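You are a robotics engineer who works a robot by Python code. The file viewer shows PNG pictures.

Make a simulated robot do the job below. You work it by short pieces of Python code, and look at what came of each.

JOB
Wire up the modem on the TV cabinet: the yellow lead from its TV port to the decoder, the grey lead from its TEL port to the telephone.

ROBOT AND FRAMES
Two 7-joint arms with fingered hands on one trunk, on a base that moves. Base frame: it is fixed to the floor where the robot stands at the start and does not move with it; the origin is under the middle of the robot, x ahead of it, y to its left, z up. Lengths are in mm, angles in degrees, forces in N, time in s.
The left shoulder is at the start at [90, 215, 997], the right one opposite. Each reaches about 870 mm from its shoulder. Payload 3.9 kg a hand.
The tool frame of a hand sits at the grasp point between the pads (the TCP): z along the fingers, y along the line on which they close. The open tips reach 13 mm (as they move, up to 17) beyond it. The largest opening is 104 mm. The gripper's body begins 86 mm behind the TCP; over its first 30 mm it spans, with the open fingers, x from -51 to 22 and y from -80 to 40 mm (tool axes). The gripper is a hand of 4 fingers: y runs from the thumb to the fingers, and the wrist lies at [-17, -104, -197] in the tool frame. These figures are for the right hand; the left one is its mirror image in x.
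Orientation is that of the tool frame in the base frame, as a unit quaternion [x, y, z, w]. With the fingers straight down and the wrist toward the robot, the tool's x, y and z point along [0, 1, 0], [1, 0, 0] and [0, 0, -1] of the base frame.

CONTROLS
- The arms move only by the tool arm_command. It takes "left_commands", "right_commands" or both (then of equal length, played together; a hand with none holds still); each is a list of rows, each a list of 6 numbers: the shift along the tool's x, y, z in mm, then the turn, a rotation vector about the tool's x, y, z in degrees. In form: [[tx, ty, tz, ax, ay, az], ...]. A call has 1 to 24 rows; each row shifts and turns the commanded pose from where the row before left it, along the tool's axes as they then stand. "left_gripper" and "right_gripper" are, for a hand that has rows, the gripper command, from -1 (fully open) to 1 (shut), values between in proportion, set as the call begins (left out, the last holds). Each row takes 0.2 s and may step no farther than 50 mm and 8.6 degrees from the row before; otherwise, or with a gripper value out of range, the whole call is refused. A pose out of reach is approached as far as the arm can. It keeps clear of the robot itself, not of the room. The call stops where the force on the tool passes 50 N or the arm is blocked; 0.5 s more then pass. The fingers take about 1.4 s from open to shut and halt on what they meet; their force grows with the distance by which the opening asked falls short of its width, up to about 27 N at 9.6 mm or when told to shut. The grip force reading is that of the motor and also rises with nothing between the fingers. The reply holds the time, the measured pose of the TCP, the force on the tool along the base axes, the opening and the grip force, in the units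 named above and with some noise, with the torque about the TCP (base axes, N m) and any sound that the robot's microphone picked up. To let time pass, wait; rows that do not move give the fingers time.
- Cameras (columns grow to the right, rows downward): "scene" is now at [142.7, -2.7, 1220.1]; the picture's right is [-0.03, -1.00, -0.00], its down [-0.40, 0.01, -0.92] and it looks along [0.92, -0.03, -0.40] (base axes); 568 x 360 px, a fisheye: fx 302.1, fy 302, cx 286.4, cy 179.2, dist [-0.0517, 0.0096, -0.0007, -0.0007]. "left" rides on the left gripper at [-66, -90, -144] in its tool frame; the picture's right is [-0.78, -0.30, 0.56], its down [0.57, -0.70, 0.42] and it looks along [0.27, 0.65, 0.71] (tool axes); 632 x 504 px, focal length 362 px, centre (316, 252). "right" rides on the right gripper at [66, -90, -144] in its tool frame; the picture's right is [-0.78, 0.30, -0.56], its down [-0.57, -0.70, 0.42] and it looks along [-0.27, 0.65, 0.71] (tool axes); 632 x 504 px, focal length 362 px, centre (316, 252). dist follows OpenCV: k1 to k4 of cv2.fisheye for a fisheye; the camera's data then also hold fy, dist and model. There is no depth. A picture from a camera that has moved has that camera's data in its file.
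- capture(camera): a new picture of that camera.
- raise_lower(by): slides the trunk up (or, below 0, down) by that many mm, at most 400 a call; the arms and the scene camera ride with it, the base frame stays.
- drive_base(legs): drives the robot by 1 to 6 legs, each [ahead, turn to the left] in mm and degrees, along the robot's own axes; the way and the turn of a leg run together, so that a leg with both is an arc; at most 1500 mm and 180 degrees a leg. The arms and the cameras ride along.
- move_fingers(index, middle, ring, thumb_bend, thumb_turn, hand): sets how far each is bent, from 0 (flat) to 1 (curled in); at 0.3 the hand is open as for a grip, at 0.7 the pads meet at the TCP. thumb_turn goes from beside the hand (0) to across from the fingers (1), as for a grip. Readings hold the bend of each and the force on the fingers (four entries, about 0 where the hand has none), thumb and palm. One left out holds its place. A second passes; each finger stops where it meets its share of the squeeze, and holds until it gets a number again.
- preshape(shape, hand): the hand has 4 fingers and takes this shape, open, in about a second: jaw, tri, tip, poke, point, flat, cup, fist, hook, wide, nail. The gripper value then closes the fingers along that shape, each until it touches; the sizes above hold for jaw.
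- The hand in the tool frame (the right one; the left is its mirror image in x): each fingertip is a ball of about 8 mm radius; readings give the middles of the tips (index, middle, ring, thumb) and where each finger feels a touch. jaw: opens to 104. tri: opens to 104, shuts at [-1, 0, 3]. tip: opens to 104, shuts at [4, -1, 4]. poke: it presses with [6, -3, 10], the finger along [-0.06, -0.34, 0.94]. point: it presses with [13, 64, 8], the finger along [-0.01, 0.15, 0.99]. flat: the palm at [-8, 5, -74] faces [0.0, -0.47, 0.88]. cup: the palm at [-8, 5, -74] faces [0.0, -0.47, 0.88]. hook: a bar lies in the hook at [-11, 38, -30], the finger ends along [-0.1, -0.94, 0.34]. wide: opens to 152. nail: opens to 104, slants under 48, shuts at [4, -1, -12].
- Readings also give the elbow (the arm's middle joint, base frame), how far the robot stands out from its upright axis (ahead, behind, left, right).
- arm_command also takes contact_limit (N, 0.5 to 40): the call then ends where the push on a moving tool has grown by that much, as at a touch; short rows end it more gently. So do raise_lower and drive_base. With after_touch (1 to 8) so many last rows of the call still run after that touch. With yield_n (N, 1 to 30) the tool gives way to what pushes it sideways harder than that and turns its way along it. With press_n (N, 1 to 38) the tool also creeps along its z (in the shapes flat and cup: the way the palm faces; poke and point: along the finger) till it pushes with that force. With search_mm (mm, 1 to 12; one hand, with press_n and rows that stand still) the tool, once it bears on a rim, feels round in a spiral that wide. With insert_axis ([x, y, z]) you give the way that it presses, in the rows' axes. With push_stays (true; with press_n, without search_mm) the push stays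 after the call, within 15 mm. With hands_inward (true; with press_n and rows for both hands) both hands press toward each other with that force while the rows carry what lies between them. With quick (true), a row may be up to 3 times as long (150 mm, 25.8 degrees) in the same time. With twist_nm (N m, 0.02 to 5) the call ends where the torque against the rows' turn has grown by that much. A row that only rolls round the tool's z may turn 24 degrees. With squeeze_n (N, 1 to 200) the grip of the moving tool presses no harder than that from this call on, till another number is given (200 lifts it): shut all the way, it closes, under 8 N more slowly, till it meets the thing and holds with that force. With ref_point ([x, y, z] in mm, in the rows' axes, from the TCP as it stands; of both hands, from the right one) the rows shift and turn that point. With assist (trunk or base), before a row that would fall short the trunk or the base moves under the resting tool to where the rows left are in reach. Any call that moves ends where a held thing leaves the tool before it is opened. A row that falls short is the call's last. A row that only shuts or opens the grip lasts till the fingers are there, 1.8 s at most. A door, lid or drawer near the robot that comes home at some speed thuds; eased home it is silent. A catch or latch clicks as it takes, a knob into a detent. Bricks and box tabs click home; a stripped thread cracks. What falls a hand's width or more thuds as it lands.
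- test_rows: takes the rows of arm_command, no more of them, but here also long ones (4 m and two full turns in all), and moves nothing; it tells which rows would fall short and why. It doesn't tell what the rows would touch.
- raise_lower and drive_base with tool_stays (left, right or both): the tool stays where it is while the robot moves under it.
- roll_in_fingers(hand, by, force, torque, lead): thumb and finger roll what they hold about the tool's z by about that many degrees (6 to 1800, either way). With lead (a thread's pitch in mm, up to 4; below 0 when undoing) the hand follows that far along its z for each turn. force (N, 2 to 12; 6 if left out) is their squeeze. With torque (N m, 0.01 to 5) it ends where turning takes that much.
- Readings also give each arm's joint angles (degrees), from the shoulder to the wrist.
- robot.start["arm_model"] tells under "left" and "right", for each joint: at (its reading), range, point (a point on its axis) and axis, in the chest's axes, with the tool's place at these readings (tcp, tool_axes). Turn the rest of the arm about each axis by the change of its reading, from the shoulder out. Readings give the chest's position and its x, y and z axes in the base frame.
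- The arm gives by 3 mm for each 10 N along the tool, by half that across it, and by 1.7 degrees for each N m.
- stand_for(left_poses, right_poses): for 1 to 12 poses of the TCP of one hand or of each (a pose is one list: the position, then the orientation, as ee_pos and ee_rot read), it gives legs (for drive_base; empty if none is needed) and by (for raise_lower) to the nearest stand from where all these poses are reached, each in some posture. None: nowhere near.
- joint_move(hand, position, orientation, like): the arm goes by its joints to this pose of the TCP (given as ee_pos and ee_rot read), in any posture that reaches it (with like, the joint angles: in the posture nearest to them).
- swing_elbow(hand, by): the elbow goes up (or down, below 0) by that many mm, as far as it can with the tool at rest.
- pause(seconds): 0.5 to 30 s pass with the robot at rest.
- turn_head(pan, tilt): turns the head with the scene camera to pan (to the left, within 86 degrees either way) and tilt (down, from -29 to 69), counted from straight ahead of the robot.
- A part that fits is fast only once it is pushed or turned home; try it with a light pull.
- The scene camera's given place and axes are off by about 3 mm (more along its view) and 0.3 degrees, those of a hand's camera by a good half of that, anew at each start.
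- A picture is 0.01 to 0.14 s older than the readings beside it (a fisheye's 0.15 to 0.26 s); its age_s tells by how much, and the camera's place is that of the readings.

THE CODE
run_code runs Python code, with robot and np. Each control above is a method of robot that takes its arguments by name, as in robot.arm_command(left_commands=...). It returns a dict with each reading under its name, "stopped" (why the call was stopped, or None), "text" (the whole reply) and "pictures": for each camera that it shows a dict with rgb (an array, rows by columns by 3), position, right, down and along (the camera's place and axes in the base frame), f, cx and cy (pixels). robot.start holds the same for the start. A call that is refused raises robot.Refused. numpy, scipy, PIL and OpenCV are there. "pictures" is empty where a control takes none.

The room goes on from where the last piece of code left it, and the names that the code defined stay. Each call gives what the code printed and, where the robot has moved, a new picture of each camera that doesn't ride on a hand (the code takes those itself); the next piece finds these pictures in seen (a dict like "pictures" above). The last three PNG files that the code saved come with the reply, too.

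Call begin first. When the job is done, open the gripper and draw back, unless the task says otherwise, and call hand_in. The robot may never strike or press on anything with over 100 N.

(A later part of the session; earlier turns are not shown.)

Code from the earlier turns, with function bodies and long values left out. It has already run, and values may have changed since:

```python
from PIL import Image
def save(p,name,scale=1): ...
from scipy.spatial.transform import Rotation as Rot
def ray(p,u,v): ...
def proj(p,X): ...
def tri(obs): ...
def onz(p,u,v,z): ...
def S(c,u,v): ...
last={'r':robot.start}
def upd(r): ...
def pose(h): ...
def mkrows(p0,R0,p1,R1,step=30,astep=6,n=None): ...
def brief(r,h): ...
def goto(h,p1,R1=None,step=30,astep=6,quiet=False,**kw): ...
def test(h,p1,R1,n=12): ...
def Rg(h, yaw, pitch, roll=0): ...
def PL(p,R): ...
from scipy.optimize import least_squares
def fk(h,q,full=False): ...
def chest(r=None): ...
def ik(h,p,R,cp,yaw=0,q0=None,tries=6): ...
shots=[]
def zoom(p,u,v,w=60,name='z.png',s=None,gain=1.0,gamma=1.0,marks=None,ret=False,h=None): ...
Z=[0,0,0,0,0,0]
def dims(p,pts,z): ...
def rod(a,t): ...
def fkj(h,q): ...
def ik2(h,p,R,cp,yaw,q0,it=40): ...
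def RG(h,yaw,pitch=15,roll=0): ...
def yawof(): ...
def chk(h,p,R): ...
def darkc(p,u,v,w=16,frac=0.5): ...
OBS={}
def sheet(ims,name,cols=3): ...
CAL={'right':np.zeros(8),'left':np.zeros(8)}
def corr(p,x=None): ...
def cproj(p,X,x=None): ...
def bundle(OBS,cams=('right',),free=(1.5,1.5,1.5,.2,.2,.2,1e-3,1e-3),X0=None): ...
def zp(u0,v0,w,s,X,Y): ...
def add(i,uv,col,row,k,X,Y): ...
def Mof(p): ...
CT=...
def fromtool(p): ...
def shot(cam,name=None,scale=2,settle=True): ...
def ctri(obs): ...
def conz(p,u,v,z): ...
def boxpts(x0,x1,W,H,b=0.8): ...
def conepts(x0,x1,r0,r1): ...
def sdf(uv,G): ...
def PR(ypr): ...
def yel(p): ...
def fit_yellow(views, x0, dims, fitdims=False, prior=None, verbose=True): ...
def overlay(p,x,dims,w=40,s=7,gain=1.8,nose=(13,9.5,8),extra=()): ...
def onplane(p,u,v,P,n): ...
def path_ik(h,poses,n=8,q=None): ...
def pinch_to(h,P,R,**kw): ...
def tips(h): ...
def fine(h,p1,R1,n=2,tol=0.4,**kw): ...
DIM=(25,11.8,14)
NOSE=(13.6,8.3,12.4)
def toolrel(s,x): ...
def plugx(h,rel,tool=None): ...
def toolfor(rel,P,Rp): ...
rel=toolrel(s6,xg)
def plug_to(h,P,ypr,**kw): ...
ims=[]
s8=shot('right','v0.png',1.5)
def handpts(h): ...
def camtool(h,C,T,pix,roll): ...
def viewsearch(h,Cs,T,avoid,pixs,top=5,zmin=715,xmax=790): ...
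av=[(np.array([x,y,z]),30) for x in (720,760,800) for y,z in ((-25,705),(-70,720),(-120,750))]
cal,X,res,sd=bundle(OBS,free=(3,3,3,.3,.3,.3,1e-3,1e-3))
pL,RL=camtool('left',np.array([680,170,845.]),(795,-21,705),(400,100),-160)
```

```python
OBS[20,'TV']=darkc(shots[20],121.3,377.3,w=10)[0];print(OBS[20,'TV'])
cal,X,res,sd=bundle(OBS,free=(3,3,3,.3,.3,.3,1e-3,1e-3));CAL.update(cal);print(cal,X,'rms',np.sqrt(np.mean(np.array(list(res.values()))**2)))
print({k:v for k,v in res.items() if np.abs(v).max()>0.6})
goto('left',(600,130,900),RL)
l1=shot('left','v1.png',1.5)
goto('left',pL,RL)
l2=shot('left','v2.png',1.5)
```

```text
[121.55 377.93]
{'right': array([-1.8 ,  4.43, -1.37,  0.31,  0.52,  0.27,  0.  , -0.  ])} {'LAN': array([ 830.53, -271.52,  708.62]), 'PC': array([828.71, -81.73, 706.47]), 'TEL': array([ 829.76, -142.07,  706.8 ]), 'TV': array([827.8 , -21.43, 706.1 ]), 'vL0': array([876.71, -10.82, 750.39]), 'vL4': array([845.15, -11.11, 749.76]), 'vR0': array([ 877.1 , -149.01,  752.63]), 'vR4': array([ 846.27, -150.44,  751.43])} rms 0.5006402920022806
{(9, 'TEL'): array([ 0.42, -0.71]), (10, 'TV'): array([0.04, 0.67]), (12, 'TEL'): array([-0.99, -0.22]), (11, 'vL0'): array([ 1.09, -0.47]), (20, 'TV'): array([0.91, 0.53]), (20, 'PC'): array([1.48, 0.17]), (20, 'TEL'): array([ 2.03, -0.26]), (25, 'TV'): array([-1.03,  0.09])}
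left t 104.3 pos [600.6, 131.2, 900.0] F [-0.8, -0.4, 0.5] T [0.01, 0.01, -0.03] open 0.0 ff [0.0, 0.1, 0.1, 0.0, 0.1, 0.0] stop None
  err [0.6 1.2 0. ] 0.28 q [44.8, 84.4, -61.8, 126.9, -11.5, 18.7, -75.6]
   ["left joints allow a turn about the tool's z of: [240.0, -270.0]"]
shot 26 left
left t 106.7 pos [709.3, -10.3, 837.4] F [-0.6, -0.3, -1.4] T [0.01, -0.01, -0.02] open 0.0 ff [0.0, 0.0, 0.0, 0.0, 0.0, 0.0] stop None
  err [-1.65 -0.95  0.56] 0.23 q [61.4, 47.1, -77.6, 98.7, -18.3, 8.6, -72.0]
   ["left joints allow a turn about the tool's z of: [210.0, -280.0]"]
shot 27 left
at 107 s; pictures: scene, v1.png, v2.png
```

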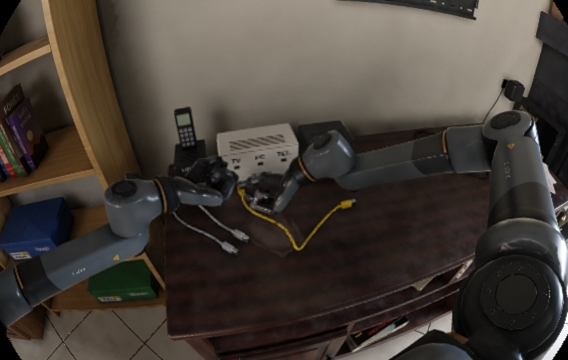

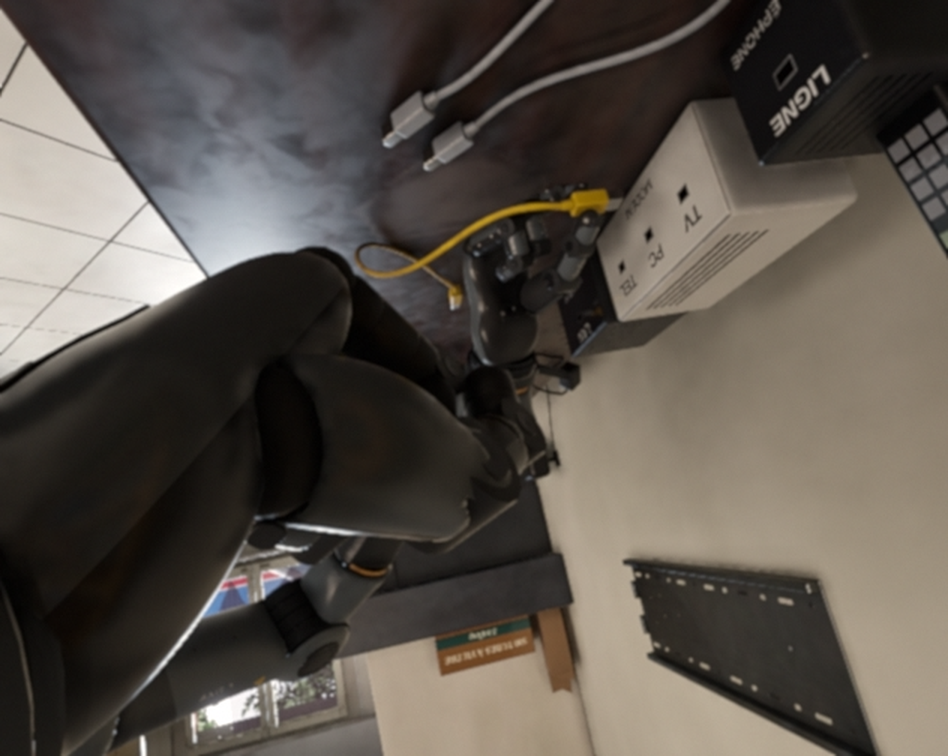

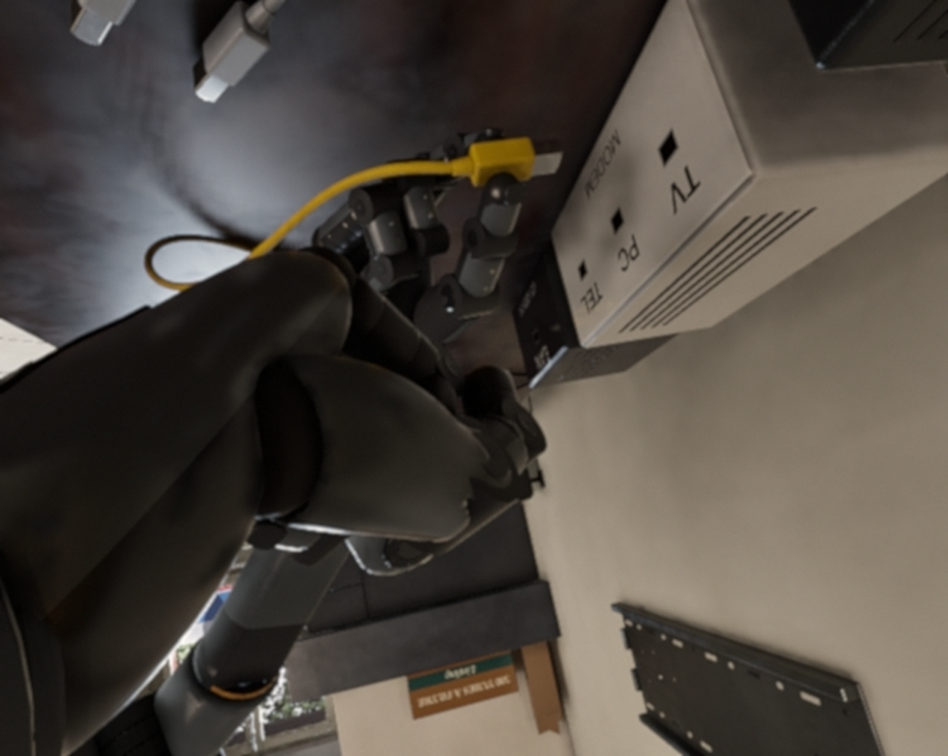

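```python
for i,sc_,lst in [(26,1.5,{'TV':(684,194),'PC':(649,234),'TEL':(622,267)}),(27,1.5,{'TV':(668,148),'PC':(617,219),'TEL':(583,270)}),(0,2,{'TV':(723,148),'PC':(830,53)}),(5,2,{'TV':(843,139),'PC':(919,76)})]:
    for k,(u,v) in lst.items(): OBS[i,k]=darkc(shots[i],u/sc_,v/sc_,w=12)[0]
OBS[0,'LIGNE']=np.array([270.5,154.2]);OBS[26,'LIGNE']=np.array([522.5,48]);OBS[5,'LIGNE']=np.array([356.3,125])
cal,X,res,sd=bundle(OBS,cams=('right','left'),free=(3,3,3,.3,.3,.3,1e-3,1e-3));CAL.update(cal);print(cal,X,'rms',np.sqrt(np.mean(np.array(list(res.values()))**2)))
print({k:v for k,v in res.items() if np.abs(v).max()>0.6})
s8=shot('right')
xp=plugx('right',rel);print(xp)
sheet([overlay(p,xp,DIM,w=40,s=7,gain=g_,nose=NOSE) for p,g_ in [(s8,1.8),(l2,1.2),(l1,1.2)]],'z1.png')
```

```text
{'right': array([-1.2 ,  4.13, -1.5 ,  0.3 ,  0.54,  0.11,  0.  , -0.  ]), 'left': array([-1.57, -0.28,  0.42, -0.23,  0.37, -0.4 , -0.  ,  0.  ])} {'LAN': array([ 829.89, -271.6 ,  709.13]), 'LIGNE': array([822.7 ,  92.57, 707.24]), 'PC': array([827.93, -82.41, 706.87]), 'TEL': array([ 829.22, -142.51,  707.1 ]), 'TV': array([826.83, -22.21, 706.47]), 'vL0': array([876.33, -11.05, 750.31]), 'vL4': array([844.78, -11.45, 749.72]), 'vR0': array([ 876.66, -149.07,  752.94]), 'vR4': array([ 845.83, -150.53,  751.83])} rms 0.6259322451918402
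{(10, 'TV'): array([0.32, 1.39]), (10, 'PC'): array([0.26, 0.82]), (11, 'TV'): array([ 1.3 , -0.03]), (11, 'PC'): array([0.85, 0.08]), (12, 'TV'): array([ 0.67, -0.35]), (12, 'TEL'): array([-0.82, -0.55]), (11, 'LAN'): array([0.4 , 1.04]), (10, 'LIGNE'): array([-0.23,  2.69]), (11, 'vL0'): array([ 1.06, -0.23]), (11, 'vR0'): array([-0.21,  0.64]), (12, 'vR0'): array([-0.01, -0.7 ]), (12, 'vR4'): array([-0.02, -0.62]), (10, 'vL0'): array([-0.63,  1.04]), (10, 'vL4'): array([-0.44,  1.07]), (9, 'vL0'): array([-0.69, -0.29]), (20, 'TV'): array([0.62, 0.48]), (20, 'PC'): array([1.  , 0.18]), (20, 'TEL'): array([ 1.3 , -0.29]), (25, 'TV'): array([-0.95,  0.23]), (26, 'TV'): array([ 0.81, -1.03]), (26, 'PC'): array([ 0.49, -0.78]), (26, 'TEL'): array([ 0.43, -0.75]), (0, 'TV'): array([-0.77,  0.26]), (0, 'PC'): array([-0.88,  0.7 ]), (5, 'TV'): array([-0.13,  0.64]), (5, 'PC'): array([-0.09,  0.88]), (0, 'LIGNE'): array([-0.44, -0.84])}
shot 28 right
[749.11 -24.16 707.02   0.96   0.05  90.05]
at 108 s; pictures: scene, z1.png
```

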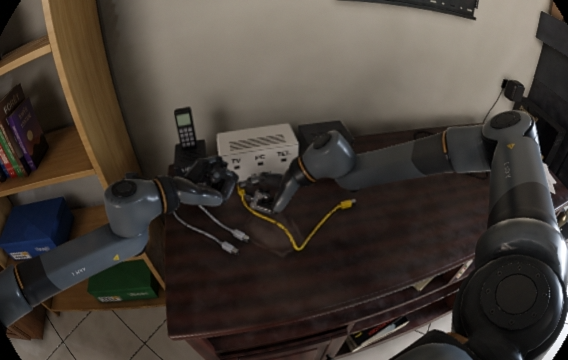

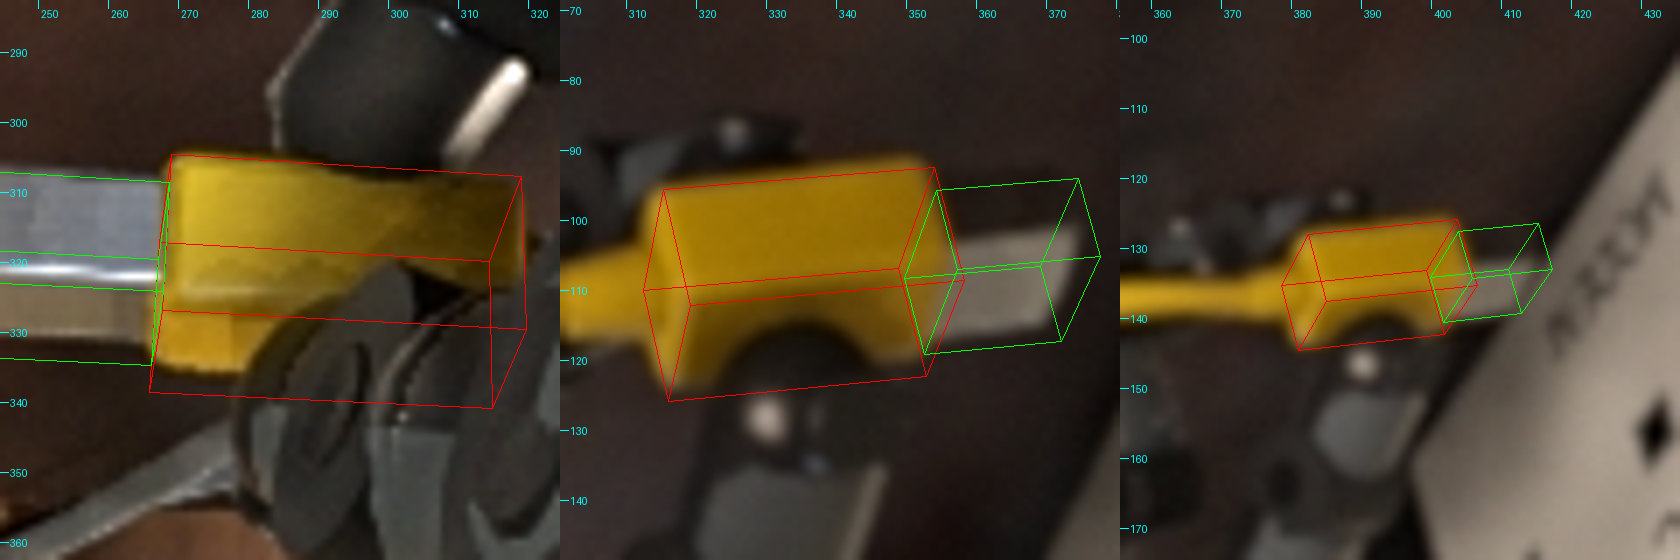

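```python
def multishot(cam,n=4):
    p=shot(cam);acc=p['rgb'].astype(float)
    for k in range(n-1): acc+=robot.capture(camera=cam)['pictures'][cam]['rgb']
    p['rgb']=acc/n;return p
def save(p,name,scale=1):
    im=Image.fromarray(np.clip(p['rgb'],0,255).astype(np.uint8))
    if scale!=1: im=im.resize((int(im.width*scale),int(im.height*scale)),Image.LANCZOS)
    im.save(name)
l3=multishot('left',6);s9=multishot('right',4)
sheet([zoom(l3,345,106,36,s=11,gain=2.2,gamma=0.8,ret=True),zoom(s9,268,320,36,s=11,gain=1.8,ret=True)],'z1.png',2)
for p in (l3,s9):
    d=p['position']-xp[:3];print(np.degrees(np.arctan2(d[2],abs(d[1]))),np.linalg.norm(d))
```

```text
shot 29 left
shot 30 right
35.55664559707199 248.2467086144444
23.78575506100387 185.55478164056518
at 109 s; pictures: scene, z1.png
```

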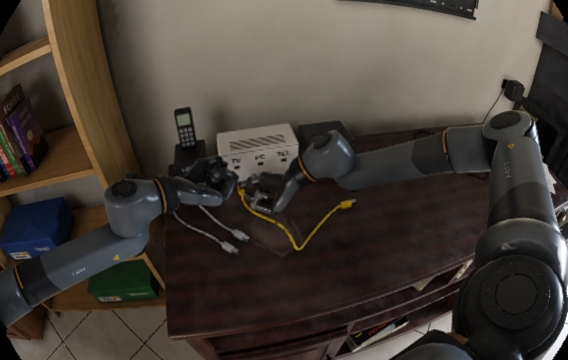

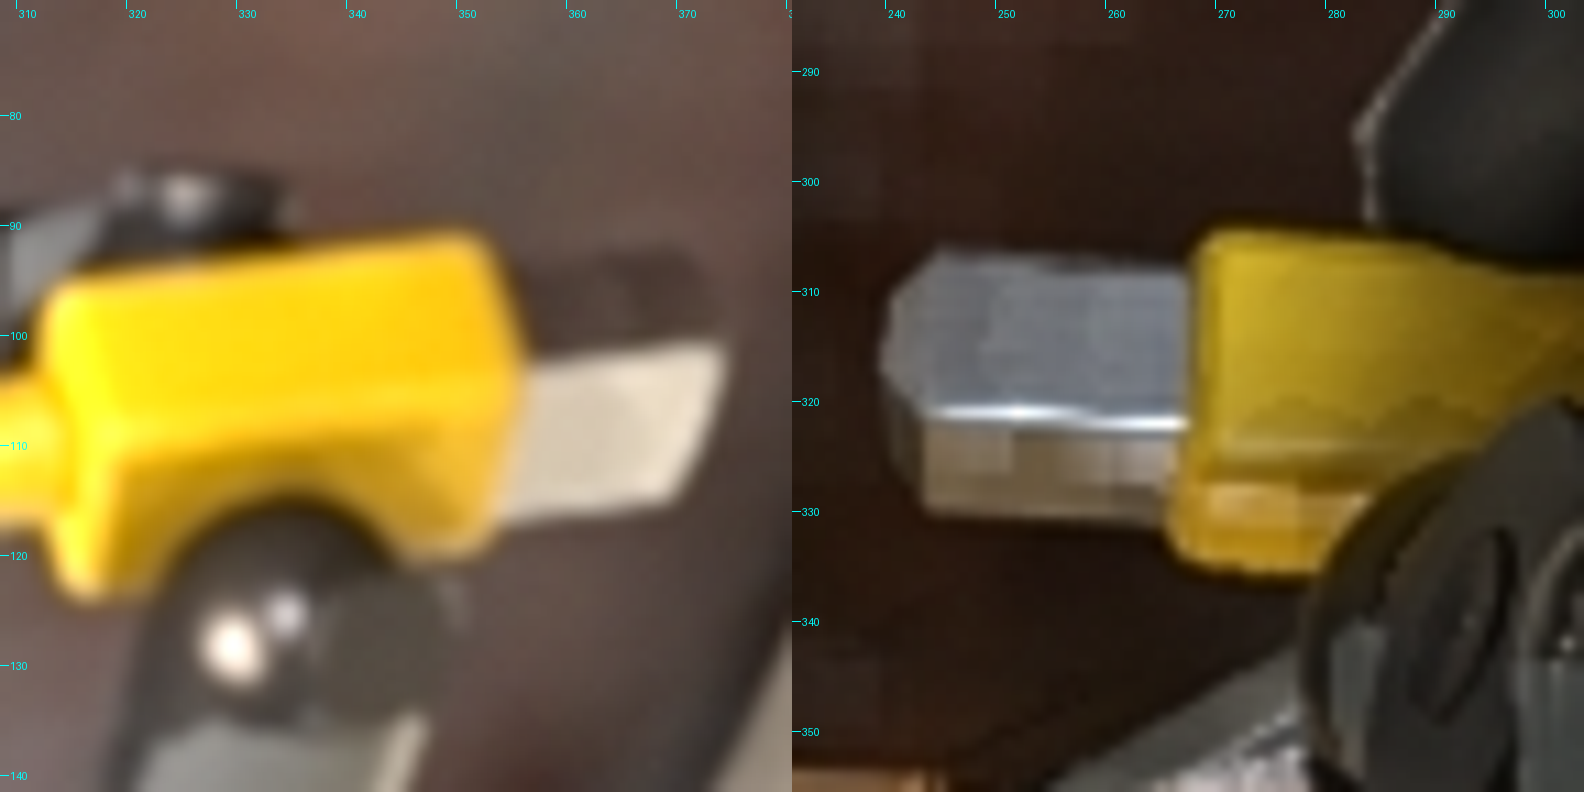

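```python
def edgefit(obs,x0,prior=(3,3,3,6,6,6),shift={}):
    # obs: (shot,(A,B) model edge,[pixels])
    def f(x):
        R=PR(x[3:6]);out=[]
        for p,(A,B),px in obs:
            a_,b_=cproj(p,x[:3]+R.apply([A,B])+shift.get(p['id'],0));d=(b_-a_)/np.linalg.norm(b_-a_)
            out+=[((q[0]-a_[0])*d[1]-(q[1]-a_[1])*d[0])/0.4 for q in px]
        return np.r_[out,(x-x0)/np.array(prior)]
    o=least_squares(f,x0);print('edgefit',o.x,'res px',(o.fun[:-6]*0.4).round(1),'sd',np.sqrt(np.diag(np.linalg.inv(o.jac.T@o.jac))));return o.x
def NE(sy,sz): return ((13,sy*3.85,sz*6.0),(24,sy*3.85,sz*6.0))
def BE(sy,sz): return ((-12,sy*5.5,sz*6.7),(12,sy*5.5,sz*6.7))
def FE(sz): return ((12.4,-5,sz*6.8),(12.4,5,sz*6.8))
def pin(p,P,uv):
    # world shift that makes P project on uv
    o,d=ray(corr(p),*uv);return o+d*((P-o)@d)-P
uvL=darkc(l3,*cproj(l3,X['TV']),w=12)[0];uvR=darkc(s9,*cproj(s9,X['TV']),w=20)[0]
sh={l3['id']:pin(l3,X['TV'],uvL),s9['id']:pin(s9,X['TV'],uvR)};print(sh)
ob=[(s9,NE(1,1),[(245,320.9),(267,322)]),(s9,NE(-1,1),[(246,306.3),(266,307.8)]),(s9,NE(1,-1),[(245,330.1),(265,331.2)]),(s9,BE(-1,1),[(271,304.4),(289,305.6),(315,307.6)]),(s9,FE(1),[(267.8,310),(267,320)]),
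(l3,BE(-1,-1),[(317,94.6),(349,90.6)]),(l3,NE(1,-1),[(358,102.7),(372,101)]),(l3,NE(1,1),[(355,116.9),(368,115.4)]),(l3,NE(-1,-1),[(358,93),(368,92)]),(l3,FE(-1),[(354.5,97)]),(l3,BE(1,1),[(317,124.2),(349,120.4)])]
xf=edgefit(ob,xp,shift=sh)
print(X['TV'])
```

```text
{29: array([-0.29, -0.15, -0.1 ]), 30: array([-0.24, -0.03, -0.23])}
edgefit [749.71 -23.85 705.98   2.13   1.37  85.15] res px [-0.4 -0.7  0.   0.1  0.4  0.3  0.1  0.   0.2 -0.3 -0.2  0.3  0.6  0.5
  0.5 -0.5 -0.7  0.1 -0.1 -0.7 -0.1 -0.4] sd [0.13 0.14 0.09 0.46 0.3  0.77]
[826.83 -22.21 706.47]
at 109 s; pictures: none, as the robot has not moved
```

```python
xf[5]=86;rel=toolrel(s9,xf);print(rel[0])
FY=1.1;nf=PR((FY,0,0)).apply([1,0,0]);LN=12.5+13.6
def stand(k,gap): return X[k]-nf*(LN+gap)
p,R=toolfor(rel,stand('TV',20),PR((FY,0,90)));goto('right',p,R,step=8,contact_limit=4)
p,R=toolfor(rel,stand('TV',6),PR((FY,0,90)));goto('right',p,R,step=4,contact_limit=3);fine('right',p,R,contact_limit=3)
l4=multishot('left',4);s10=multishot('right',3);xp=plugx('right',rel);print(xp,stand('TV',6))
def portpts(k): 
    ey=np.cross([0,0,1],nf);return [X[k]+ey*a_*6.6+np.array([0,0,b_*4.4]) for a_ in(-1,1) for b_ in (-1,1)]
sheet([overlay(p_,xp,DIM,w=55,s=7,gain=g_,nose=NOSE,extra=portpts('TV')) for p_,g_ in [(s10,1.8),(l4,1.4)]],'z1.png',2)
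save(l4,'v1.png',1.5)
```

```text
[ 5.15 -2.49  8.67]
right t 110.3 pos [772.7, -27.1, 705.7] F [-1.4, 0.6, 1.3] T [0.05, -0.03, 0.04] open 8.6 ff [9.2, 0.0, 0.0, 0.1, 9.0, 0.0] stop None
  err [ 0.77  1.46 -0.2 ] 0.38 q [64.3, 73.6, -96.5, 89.1, -7.1, 31.5, -80.9]
   ["right joints allow a turn about the tool's z of: [360.0, -250.0]"]
right t 111.5 pos [785.6, -28.6, 705.3] F [0.2, -0.3, 0.3] T [0.0, 0.01, -0.03] open 8.7 ff [9.3, 0.0, 0.0, 0.0, 9.0, 0.1] stop None
  err [-0.33 -0.31 -0.6 ] 0.16 q [64.3, 71.8, -96.1, 85.5, -6.4, 33.5, -81.2]
   ["right joints allow a turn about the tool's z of: [360.0, -250.0]"]
fine err [ 2.17 -1.31 -0.9 ] 0.16 None
shot 31 left
shot 32 right
[794.41 -22.83 706.19   1.18  -0.07  90.13] [794.74 -22.83 706.47]
at 114 s; pictures: scene, z1.png, v1.png
```

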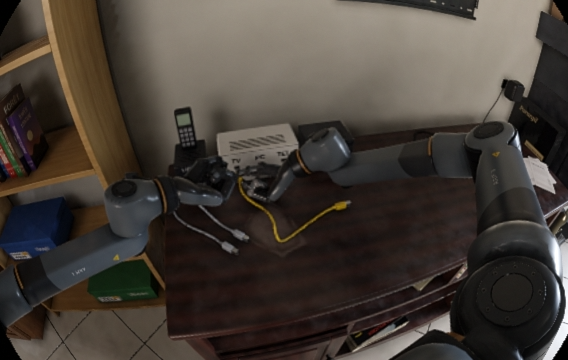

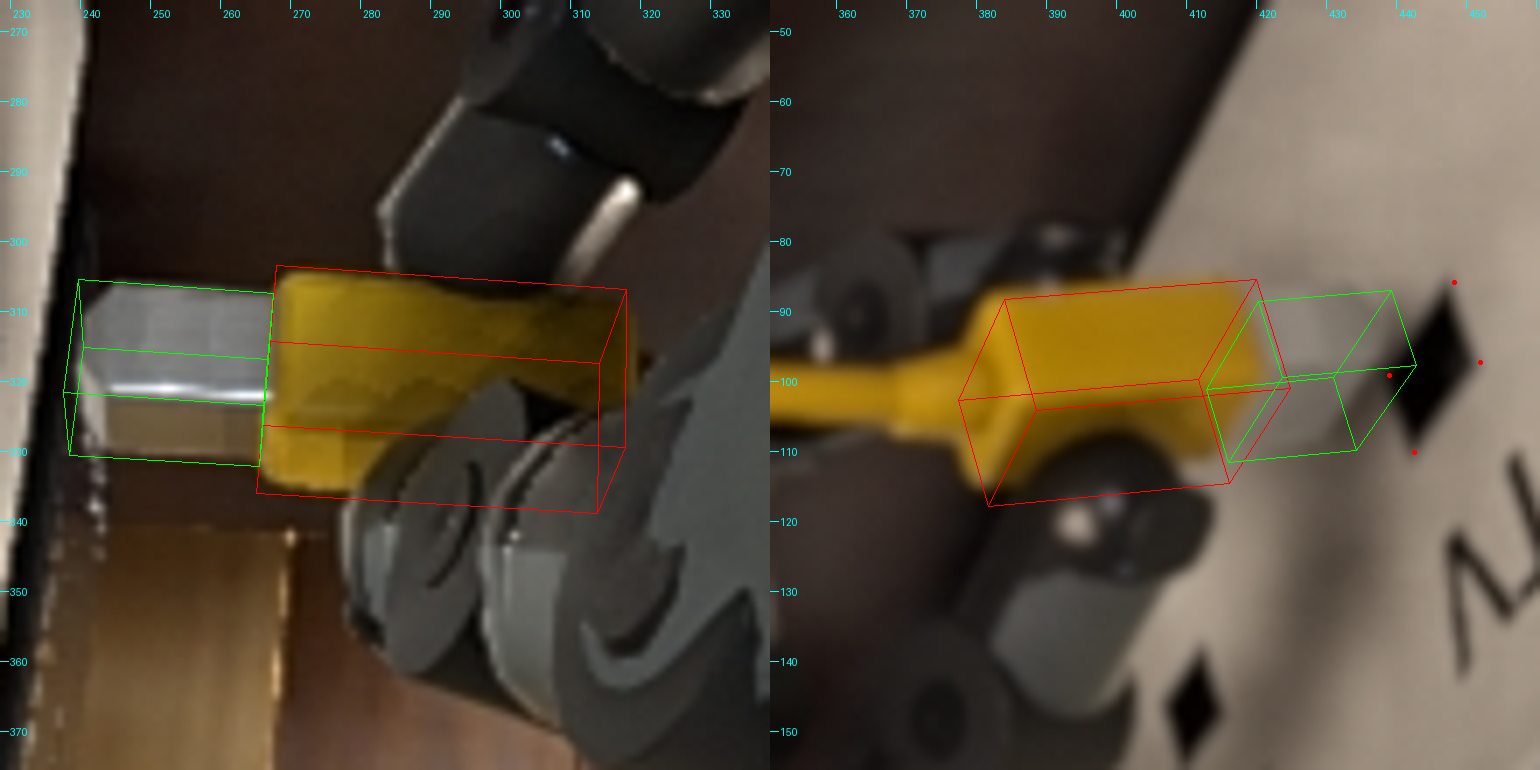

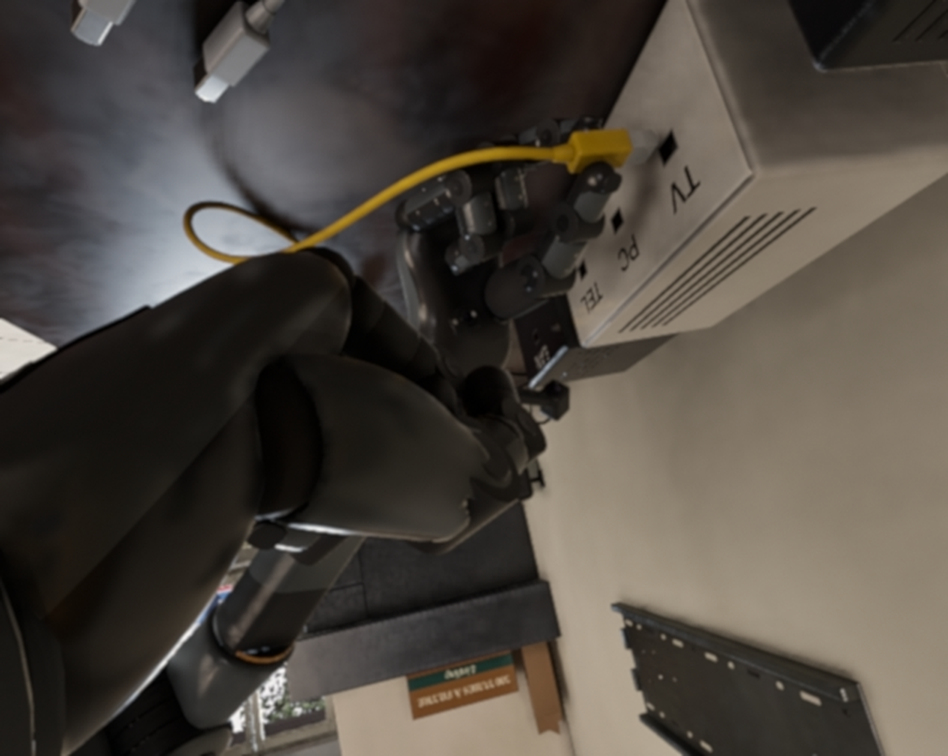

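```python
def rel_move(h,d,n=1,**kw):
    p,R=pose(h);row=list(map(float,R.inv().apply(np.array(d,float)/n)))+[0,0,0]
    r=upd(robot.arm_command(**{h+'_commands':[row]*n},**kw));brief(r,h);return r
def depth(h,k):
    x=plugx(h,rel);tip=x[:3]+PR(x[3:6]).apply([LN,0,0]);d=tip-X[k]
    print('nose depth %.1f  side %.1f  up %.1f'%(d@nf,d@np.cross([0,0,1],nf),d[2]),x[3:].round(1),last['r'][h+'_fingertips'][0],last['r'][h+'_fingertips'][3])
def extra(r): print([l for l in r['text'].split('\n') if not any(l.startswith(k) for k in ['left','right','clock','trunk','robot x','stands','chest','head'])])
r=rel_move('right',nf*3+[0,-0.4,0.8],2,contact_limit=4);depth('right','TV')
r=rel_move('right',nf*14,10,contact_limit=4);depth('right','TV');extra(r)
l5=multishot('left',3);s11=multishot('right',2);xp=plugx('right',rel);depth('right','TV');brief(last['r'],'right')
sheet([overlay(p_,xp,DIM,w=55,s=7,gain=g_,nose=NOSE,extra=portpts('TV')) for p_,g_ in [(s11,1.8),(l5,1.4)]],'z1.png',2)
```

```text
right t 114.4 pos [789.1, -28.6, 705.7] F [-0.3, 0.1, 0.3] T [0.01, -0.02, 0.03] open 8.7 ff [9.1, 0.0, 0.0, 0.0, 9.0, 0.1] stop None
nose depth -2.8  side -0.3  up -0.1 [ 1.2 -0.1 90.1] [8.4, 10.2, 4.1] [0.2, -12.0, 2.6]
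right t 116.8 pos [798.6, -29.0, 704.9] F [-1.6, -0.2, -0.2] T [0.02, 0.03, -0.01] open 7.8 ff [19.2, 0.0, 0.0, 0.1, 18.9, 0.1] stop stopped in row 9 (right hand): the force on the tool changed by as much as was asked; the commanded pose now lies on the row's line, as far along as the tool got
nose depth 6.6  side -0.9  up -0.9 [ 1.2 -0.1 90.1] [7.7, 9.6, 2.7] [-1.0, -10.8, 1.8]
["stopped in row 9 (right hand): the force on the tool changed by as much as was asked; the commanded pose now lies on the row's line, as far along as the tool got"]
shot 33 left
shot 34 right
nose depth 6.0  side -1.1  up 0.7 [ 1.2 -0.1 90.3] [8.0, 8.8, 3.7] [-0.8, -11.3, 2.9]
right t 117.8 pos [798.0, -29.2, 706.5] F [-0.7, -0.2, -0.8] T [-0.07, -0.02, 0.0] open 8.5 ff [15.3, 0.1, 0.1, 0.0, 15.6, 0.0] stop None
at 118 s; pictures: scene, z1.png
```

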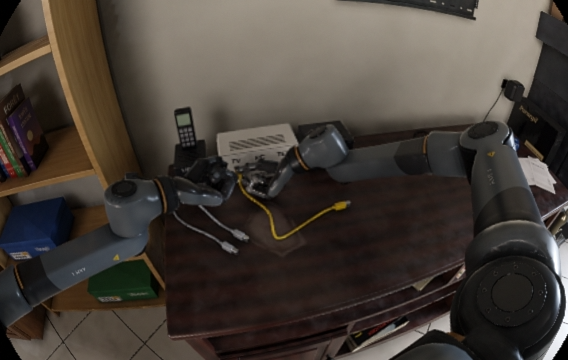

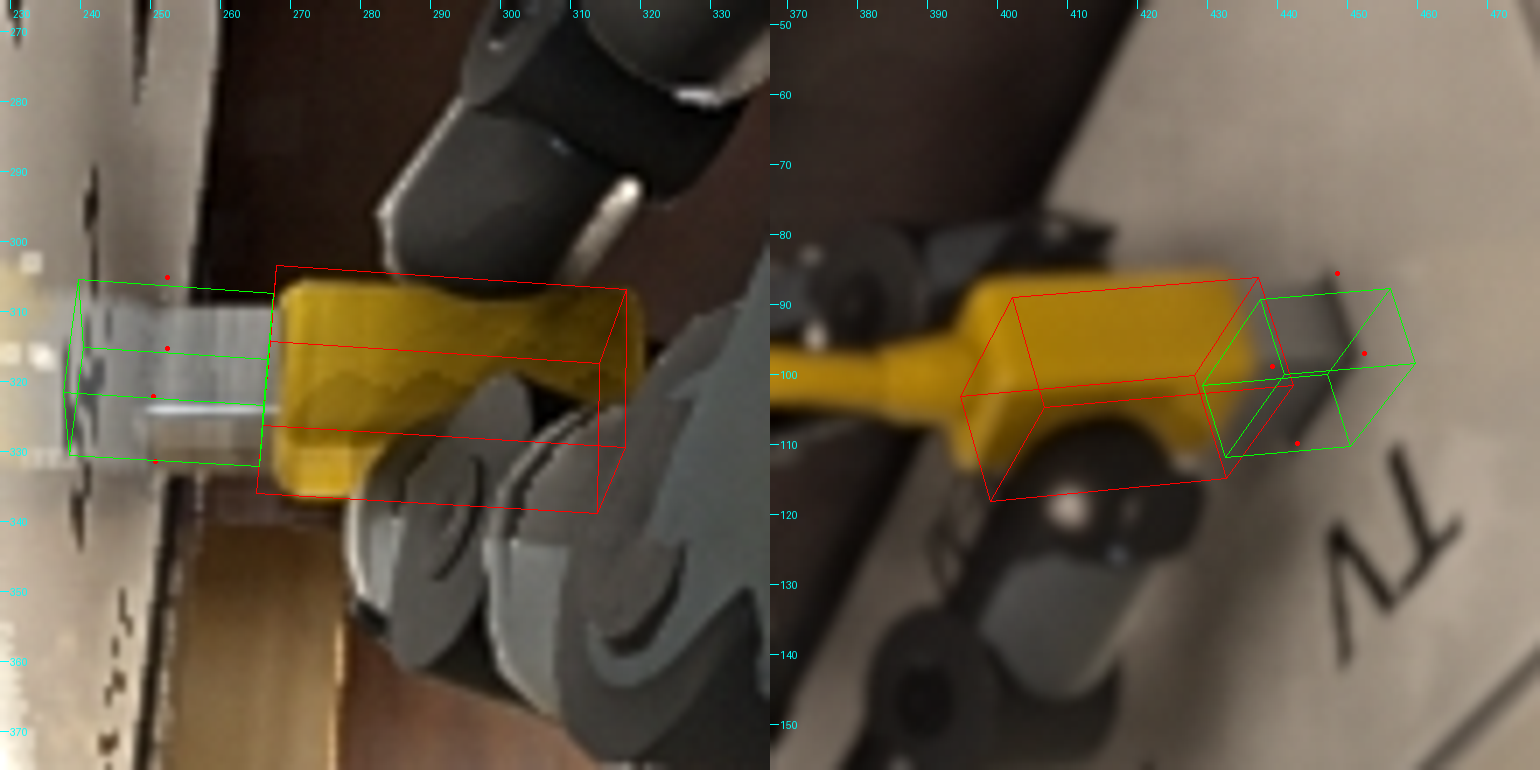

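```python
r=rel_move('right',[0,0,0.8],1);depth('right','TV')
r=rel_move('right',nf*9,9,contact_limit=10);depth('right','TV');extra(r)
def look(k,h='right',o='left'):
    global lo_,so_
    lo_=multishot(o,3);so_=multishot(h,2);xp=plugx(h,rel);depth(h,k);brief(last['r'],h)
    sheet([overlay(p_,xp,DIM,w=55,s=7,gain=g_,nose=NOSE,extra=portpts(k)) for p_,g_ in [(so_,1.8),(lo_,1.4)]],'z1.png',2)
look('TV')
```

```text
right t 118.3 pos [797.1, -28.9, 705.9] F [-1.7, -1.1, -0.8] T [-0.02, -0.02, 0.0] open 10.2 ff [9.8, 0.1, 0.0, 0.1, 10.1, 0.1] stop None
nose depth 5.2  side -0.8  up 0.1 [ 1.1 -0.1 90.1] [6.7, 9.6, 3.2] [0.0, -12.6, 2.1]
right t 120.4 pos [801.6, -27.7, 705.5] F [-9.7, -1.1, 0.2] T [0.06, 0.06, 0.03] open 8.0 ff [19.7, 0.1, 0.0, 0.0, 20.3, 0.0] stop None
nose depth 9.7  side 0.3  up -0.6 [ 1.1  0.4 90.1] [6.7, 9.6, 3.2] [-2.2, -9.4, 1.9]
[]
shot 35 left
shot 36 right
nose depth 9.7  side 0.4  up -0.5 [ 1.3  0.4 90.2] [6.7, 9.6, 3.2] [-0.6, -9.9, 2.5]
right t 121.4 pos [801.6, -27.7, 705.6] F [-10.7, -1.9, -0.2] T [0.01, 0.04, 0.01] open 7.7 ff [21.1, 0.0, 0.0, 0.0, 21.7, 0.0] stop None
at 121 s; pictures: scene, z1.png
```

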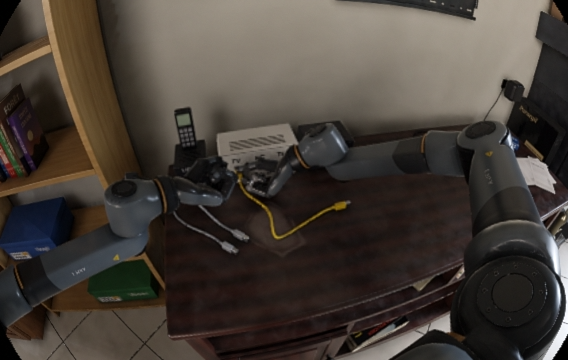

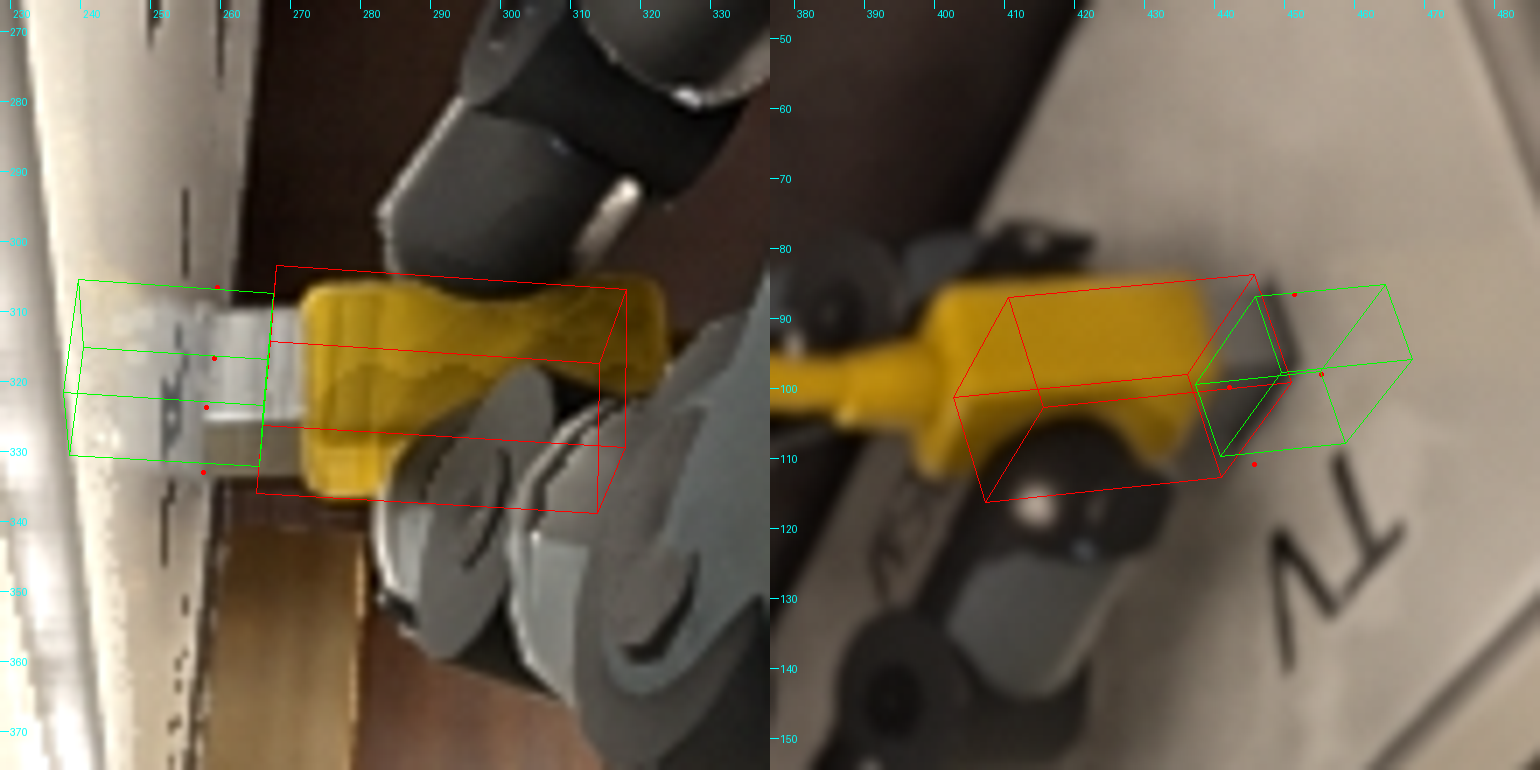

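```python
r=rel_move('right',[0,-0.5,1.5],2);depth('right','TV');extra(r)
r=upd(robot.pause(seconds=1));brief(r,'right');extra(r)
look('TV')
```

```text
right t 122.0 pos [801.9, -29.2, 707.8] F [-10.4, -1.3, 0.2] T [-0.03, 0.03, 0.03] open 7.7 ff [22.2, 0.1, 0.0, 0.0, 22.6, 0.0] stop None
nose depth 9.9  side -1.1  up 1.7 [ 1.3  0.4 90.2] [6.7, 9.6, 3.2] [-0.1, -10.3, 1.9]
[]
right t 123.0 pos [801.9, -29.2, 707.9] F [-8.7, -1.2, -0.4] T [-0.01, 0.03, -0.01] open 7.7 ff [22.3, 0.0, 0.0, 0.1, 22.3, 0.0] stop None
[]
shot 37 left
shot 38 right
nose depth 9.9  side -1.2  up 1.8 [ 1.2  0.3 90.1] [6.7, 9.6, 3.2] [-0.1, -10.3, 1.9]
right t 124.0 pos [801.9, -29.2, 707.9] F [-9.4, -1.7, -0.7] T [-0.04, 0.05, 0.01] open 7.7 ff [22.2, 0.1, 0.0, 0.0, 22.3, 0.0] stop None
at 124 s; pictures: scene, z1.png
```

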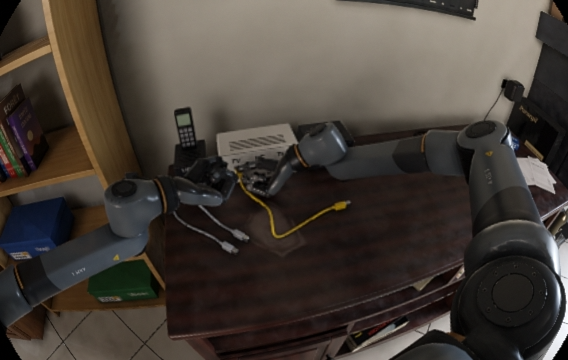

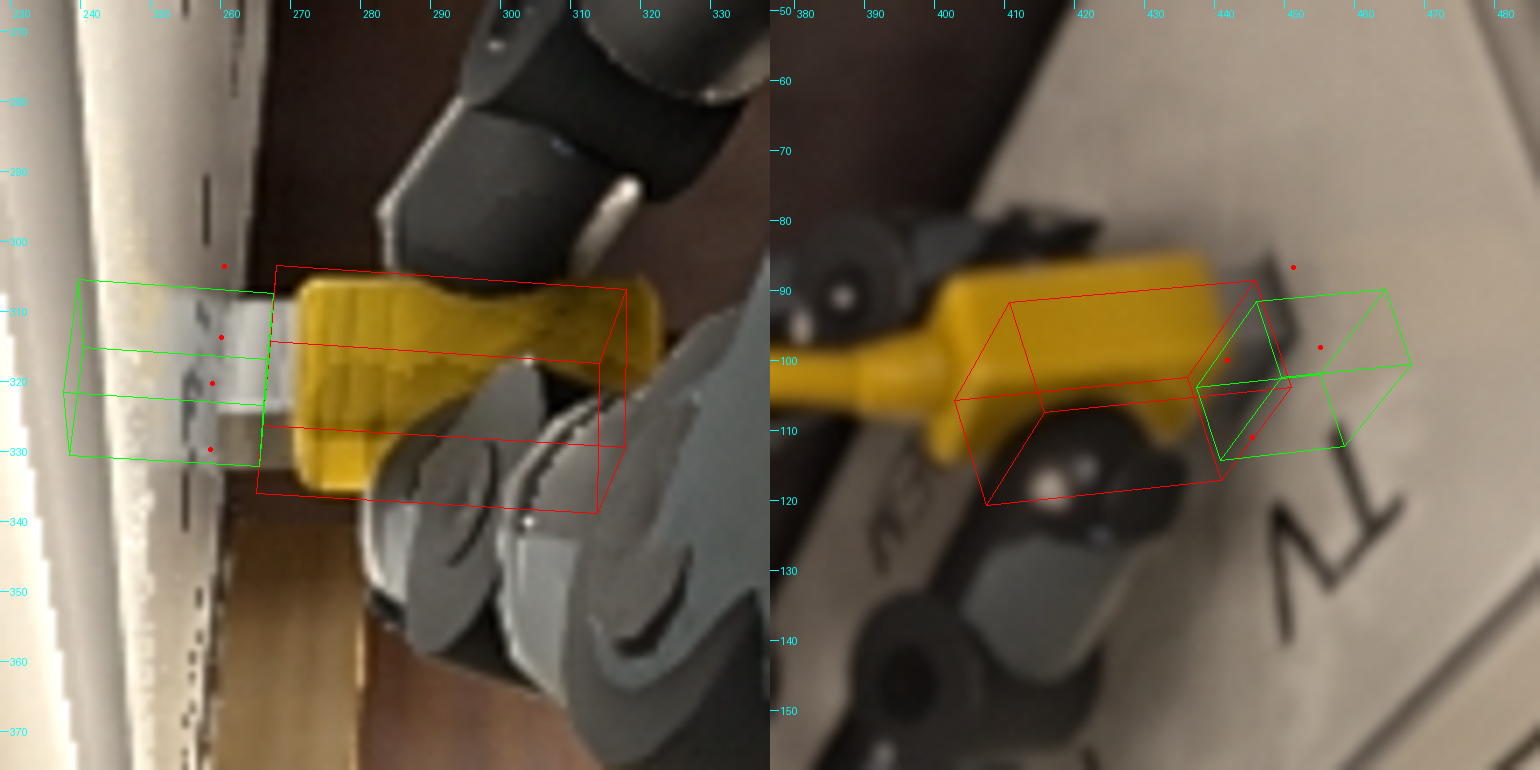

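```python
r=rel_move('right',nf*6,6,contact_limit=8);depth('right','TV');extra(r)
look('TV')
```

```text
right t 126.1 pos [802.3, -29.0, 707.9] F [-5.9, -1.7, 1.1] T [0.0, -0.04, 0.01] open 7.3 ff [21.4, 0.0, 0.1, 0.1, 22.8, 0.0] stop stopped in row 6 (right hand): the force on the tool changed by as much as was asked; the commanded pose now lies on the row's line, as far along as the tool got
nose depth 10.3  side -0.8  up 1.8 [ 1.5  0.4 90.1] [7.4, 9.3, 3.2] [-0.6, -11.6, 3.4]
["stopped in row 6 (right hand): the force on the tool changed by as much as was asked; the commanded pose now lies on the row's line, as far along as the tool got"]
shot 39 left
shot 40 right
nose depth 10.1  side -0.9  up 2.2 [ 1.3  0.4 89.9] [8.3, 10.1, 2.7] [-0.6, -11.6, 3.4]
right t 127.1 pos [802.1, -29.0, 708.3] F [-4.4, -1.7, 0.1] T [0.01, 0.01, 0.0] open 7.3 ff [22.3, 0.1, 0.1, 0.0, 21.9, 0.1] stop None
at 127 s; pictures: scene, z1.png
```

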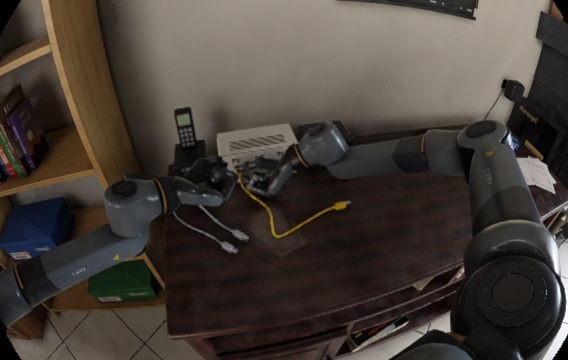

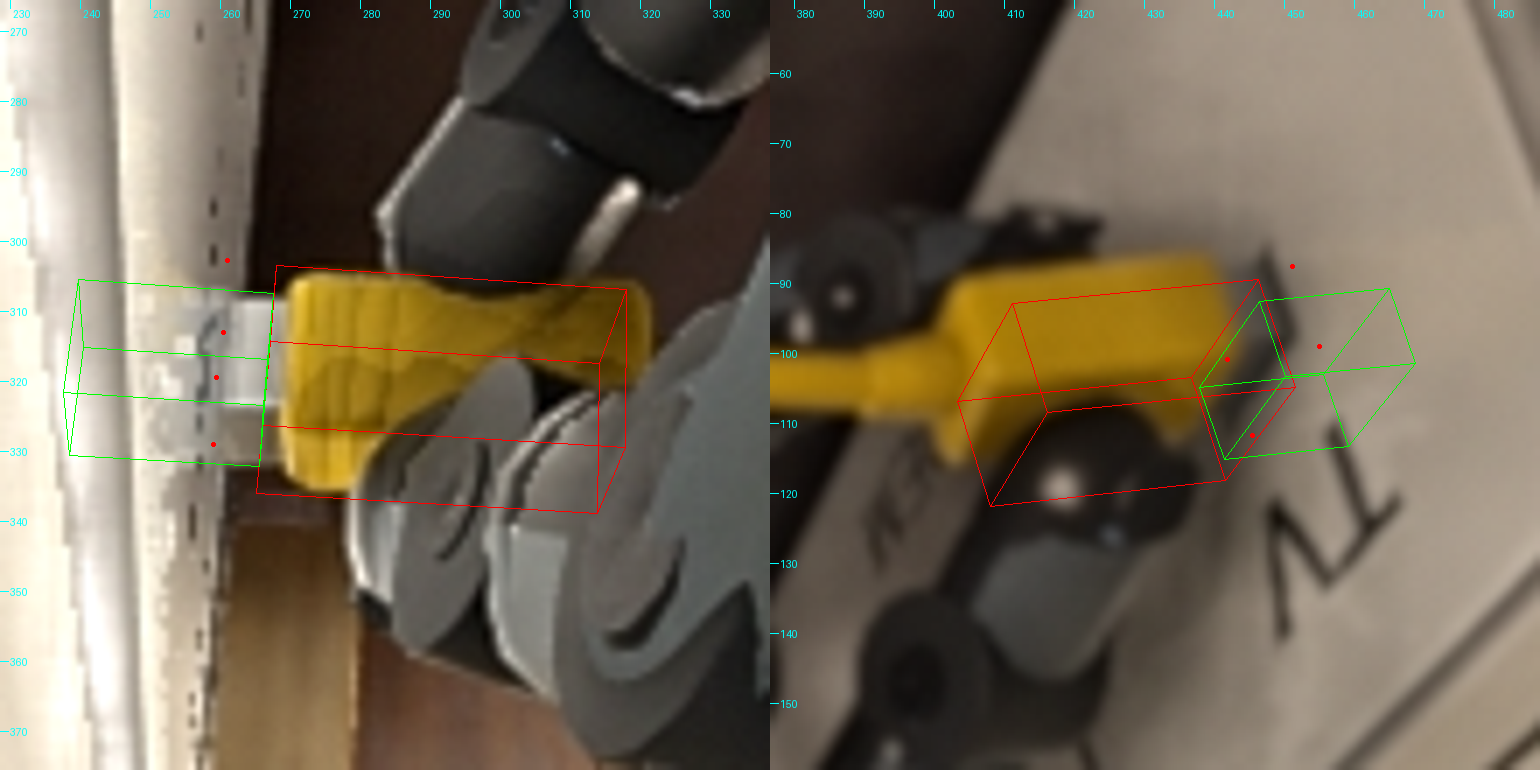

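```python
def press(h,F,n=8,rows=None,axis=None,**kw):
    p,R=pose(h);ax=list(map(float,R.inv().apply(nf if axis is None else axis)))
    r=upd(robot.arm_command(**{h+'_commands':rows or [Z]*n},press_n=F,insert_axis=ax,**kw));brief(r,h);extra(r);return r
r=rel_move('right',[0,0.8,0],1)
r=press('right',20,10);depth('right','TV');print(r.keys())
look('TV')
```

```text
right t 127.6 pos [801.9, -27.6, 707.5] F [-5.7, -1.9, -1.1] T [-0.02, 0.0, -0.02] open 7.3 ff [22.3, 0.0, 0.0, 0.0, 22.0, 0.0] stop None
right t 129.9 pos [814.3, -28.0, 707.0] F [-17.3, -1.2, 1.6] T [0.02, 0.15, 0.01] open 8.1 ff [21.0, 0.0, 0.0, 0.0, 21.8, 0.0] stop None
['heard: snap']
nose depth 22.3  side 0.0  up 0.8 [ 1.6  0.5 90. ] [8.3, 10.1, 2.7] [-4.7, -7.8, 0.8]
dict_keys(['stopped', 'text', 'clock', 'left_ee_pos', 'left_ee_rot', 'left_force', 'left_mean force', 'left_torque', 'left_opening', 'left_grip_force', 'left_shape', 'left_bend', 'left_finger forces', 'left_fingertips', 'left_joint angles', 'left_elbow', 'right_ee_pos', 'right_ee_rot', 'right_force', 'right_mean force', 'right_torque', 'right_opening', 'right_grip_force', 'right_shape', 'right_bend', 'right_finger forces', 'right_fingertips', 'right_touch', 'right_joint angles', 'right_elbow', "right joints allow a turn about the tool's z of", 'trunk travel left (down, up)', 'robot x, y, heading', 'stands out', 'chest position', 'chest axes', 'head pan, tilt', 'heard', 'pictures'])
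shot 41 left
shot 42 right
nose depth 22.1  side 0.0  up 0.9 [ 1.6  0.5 90. ] [8.3, 10.1, 2.7] [-4.7, -7.8, 0.8]
right t 130.9 pos [814.1, -28.0, 707.1] F [-17.0, -1.6, 0.6] T [0.04, 0.12, 0.03] open 7.9 ff [21.0, 0.1, 0.0, 0.0, 23.4, 0.0] stop None
at 131 s; pictures: scene, z1.png
```

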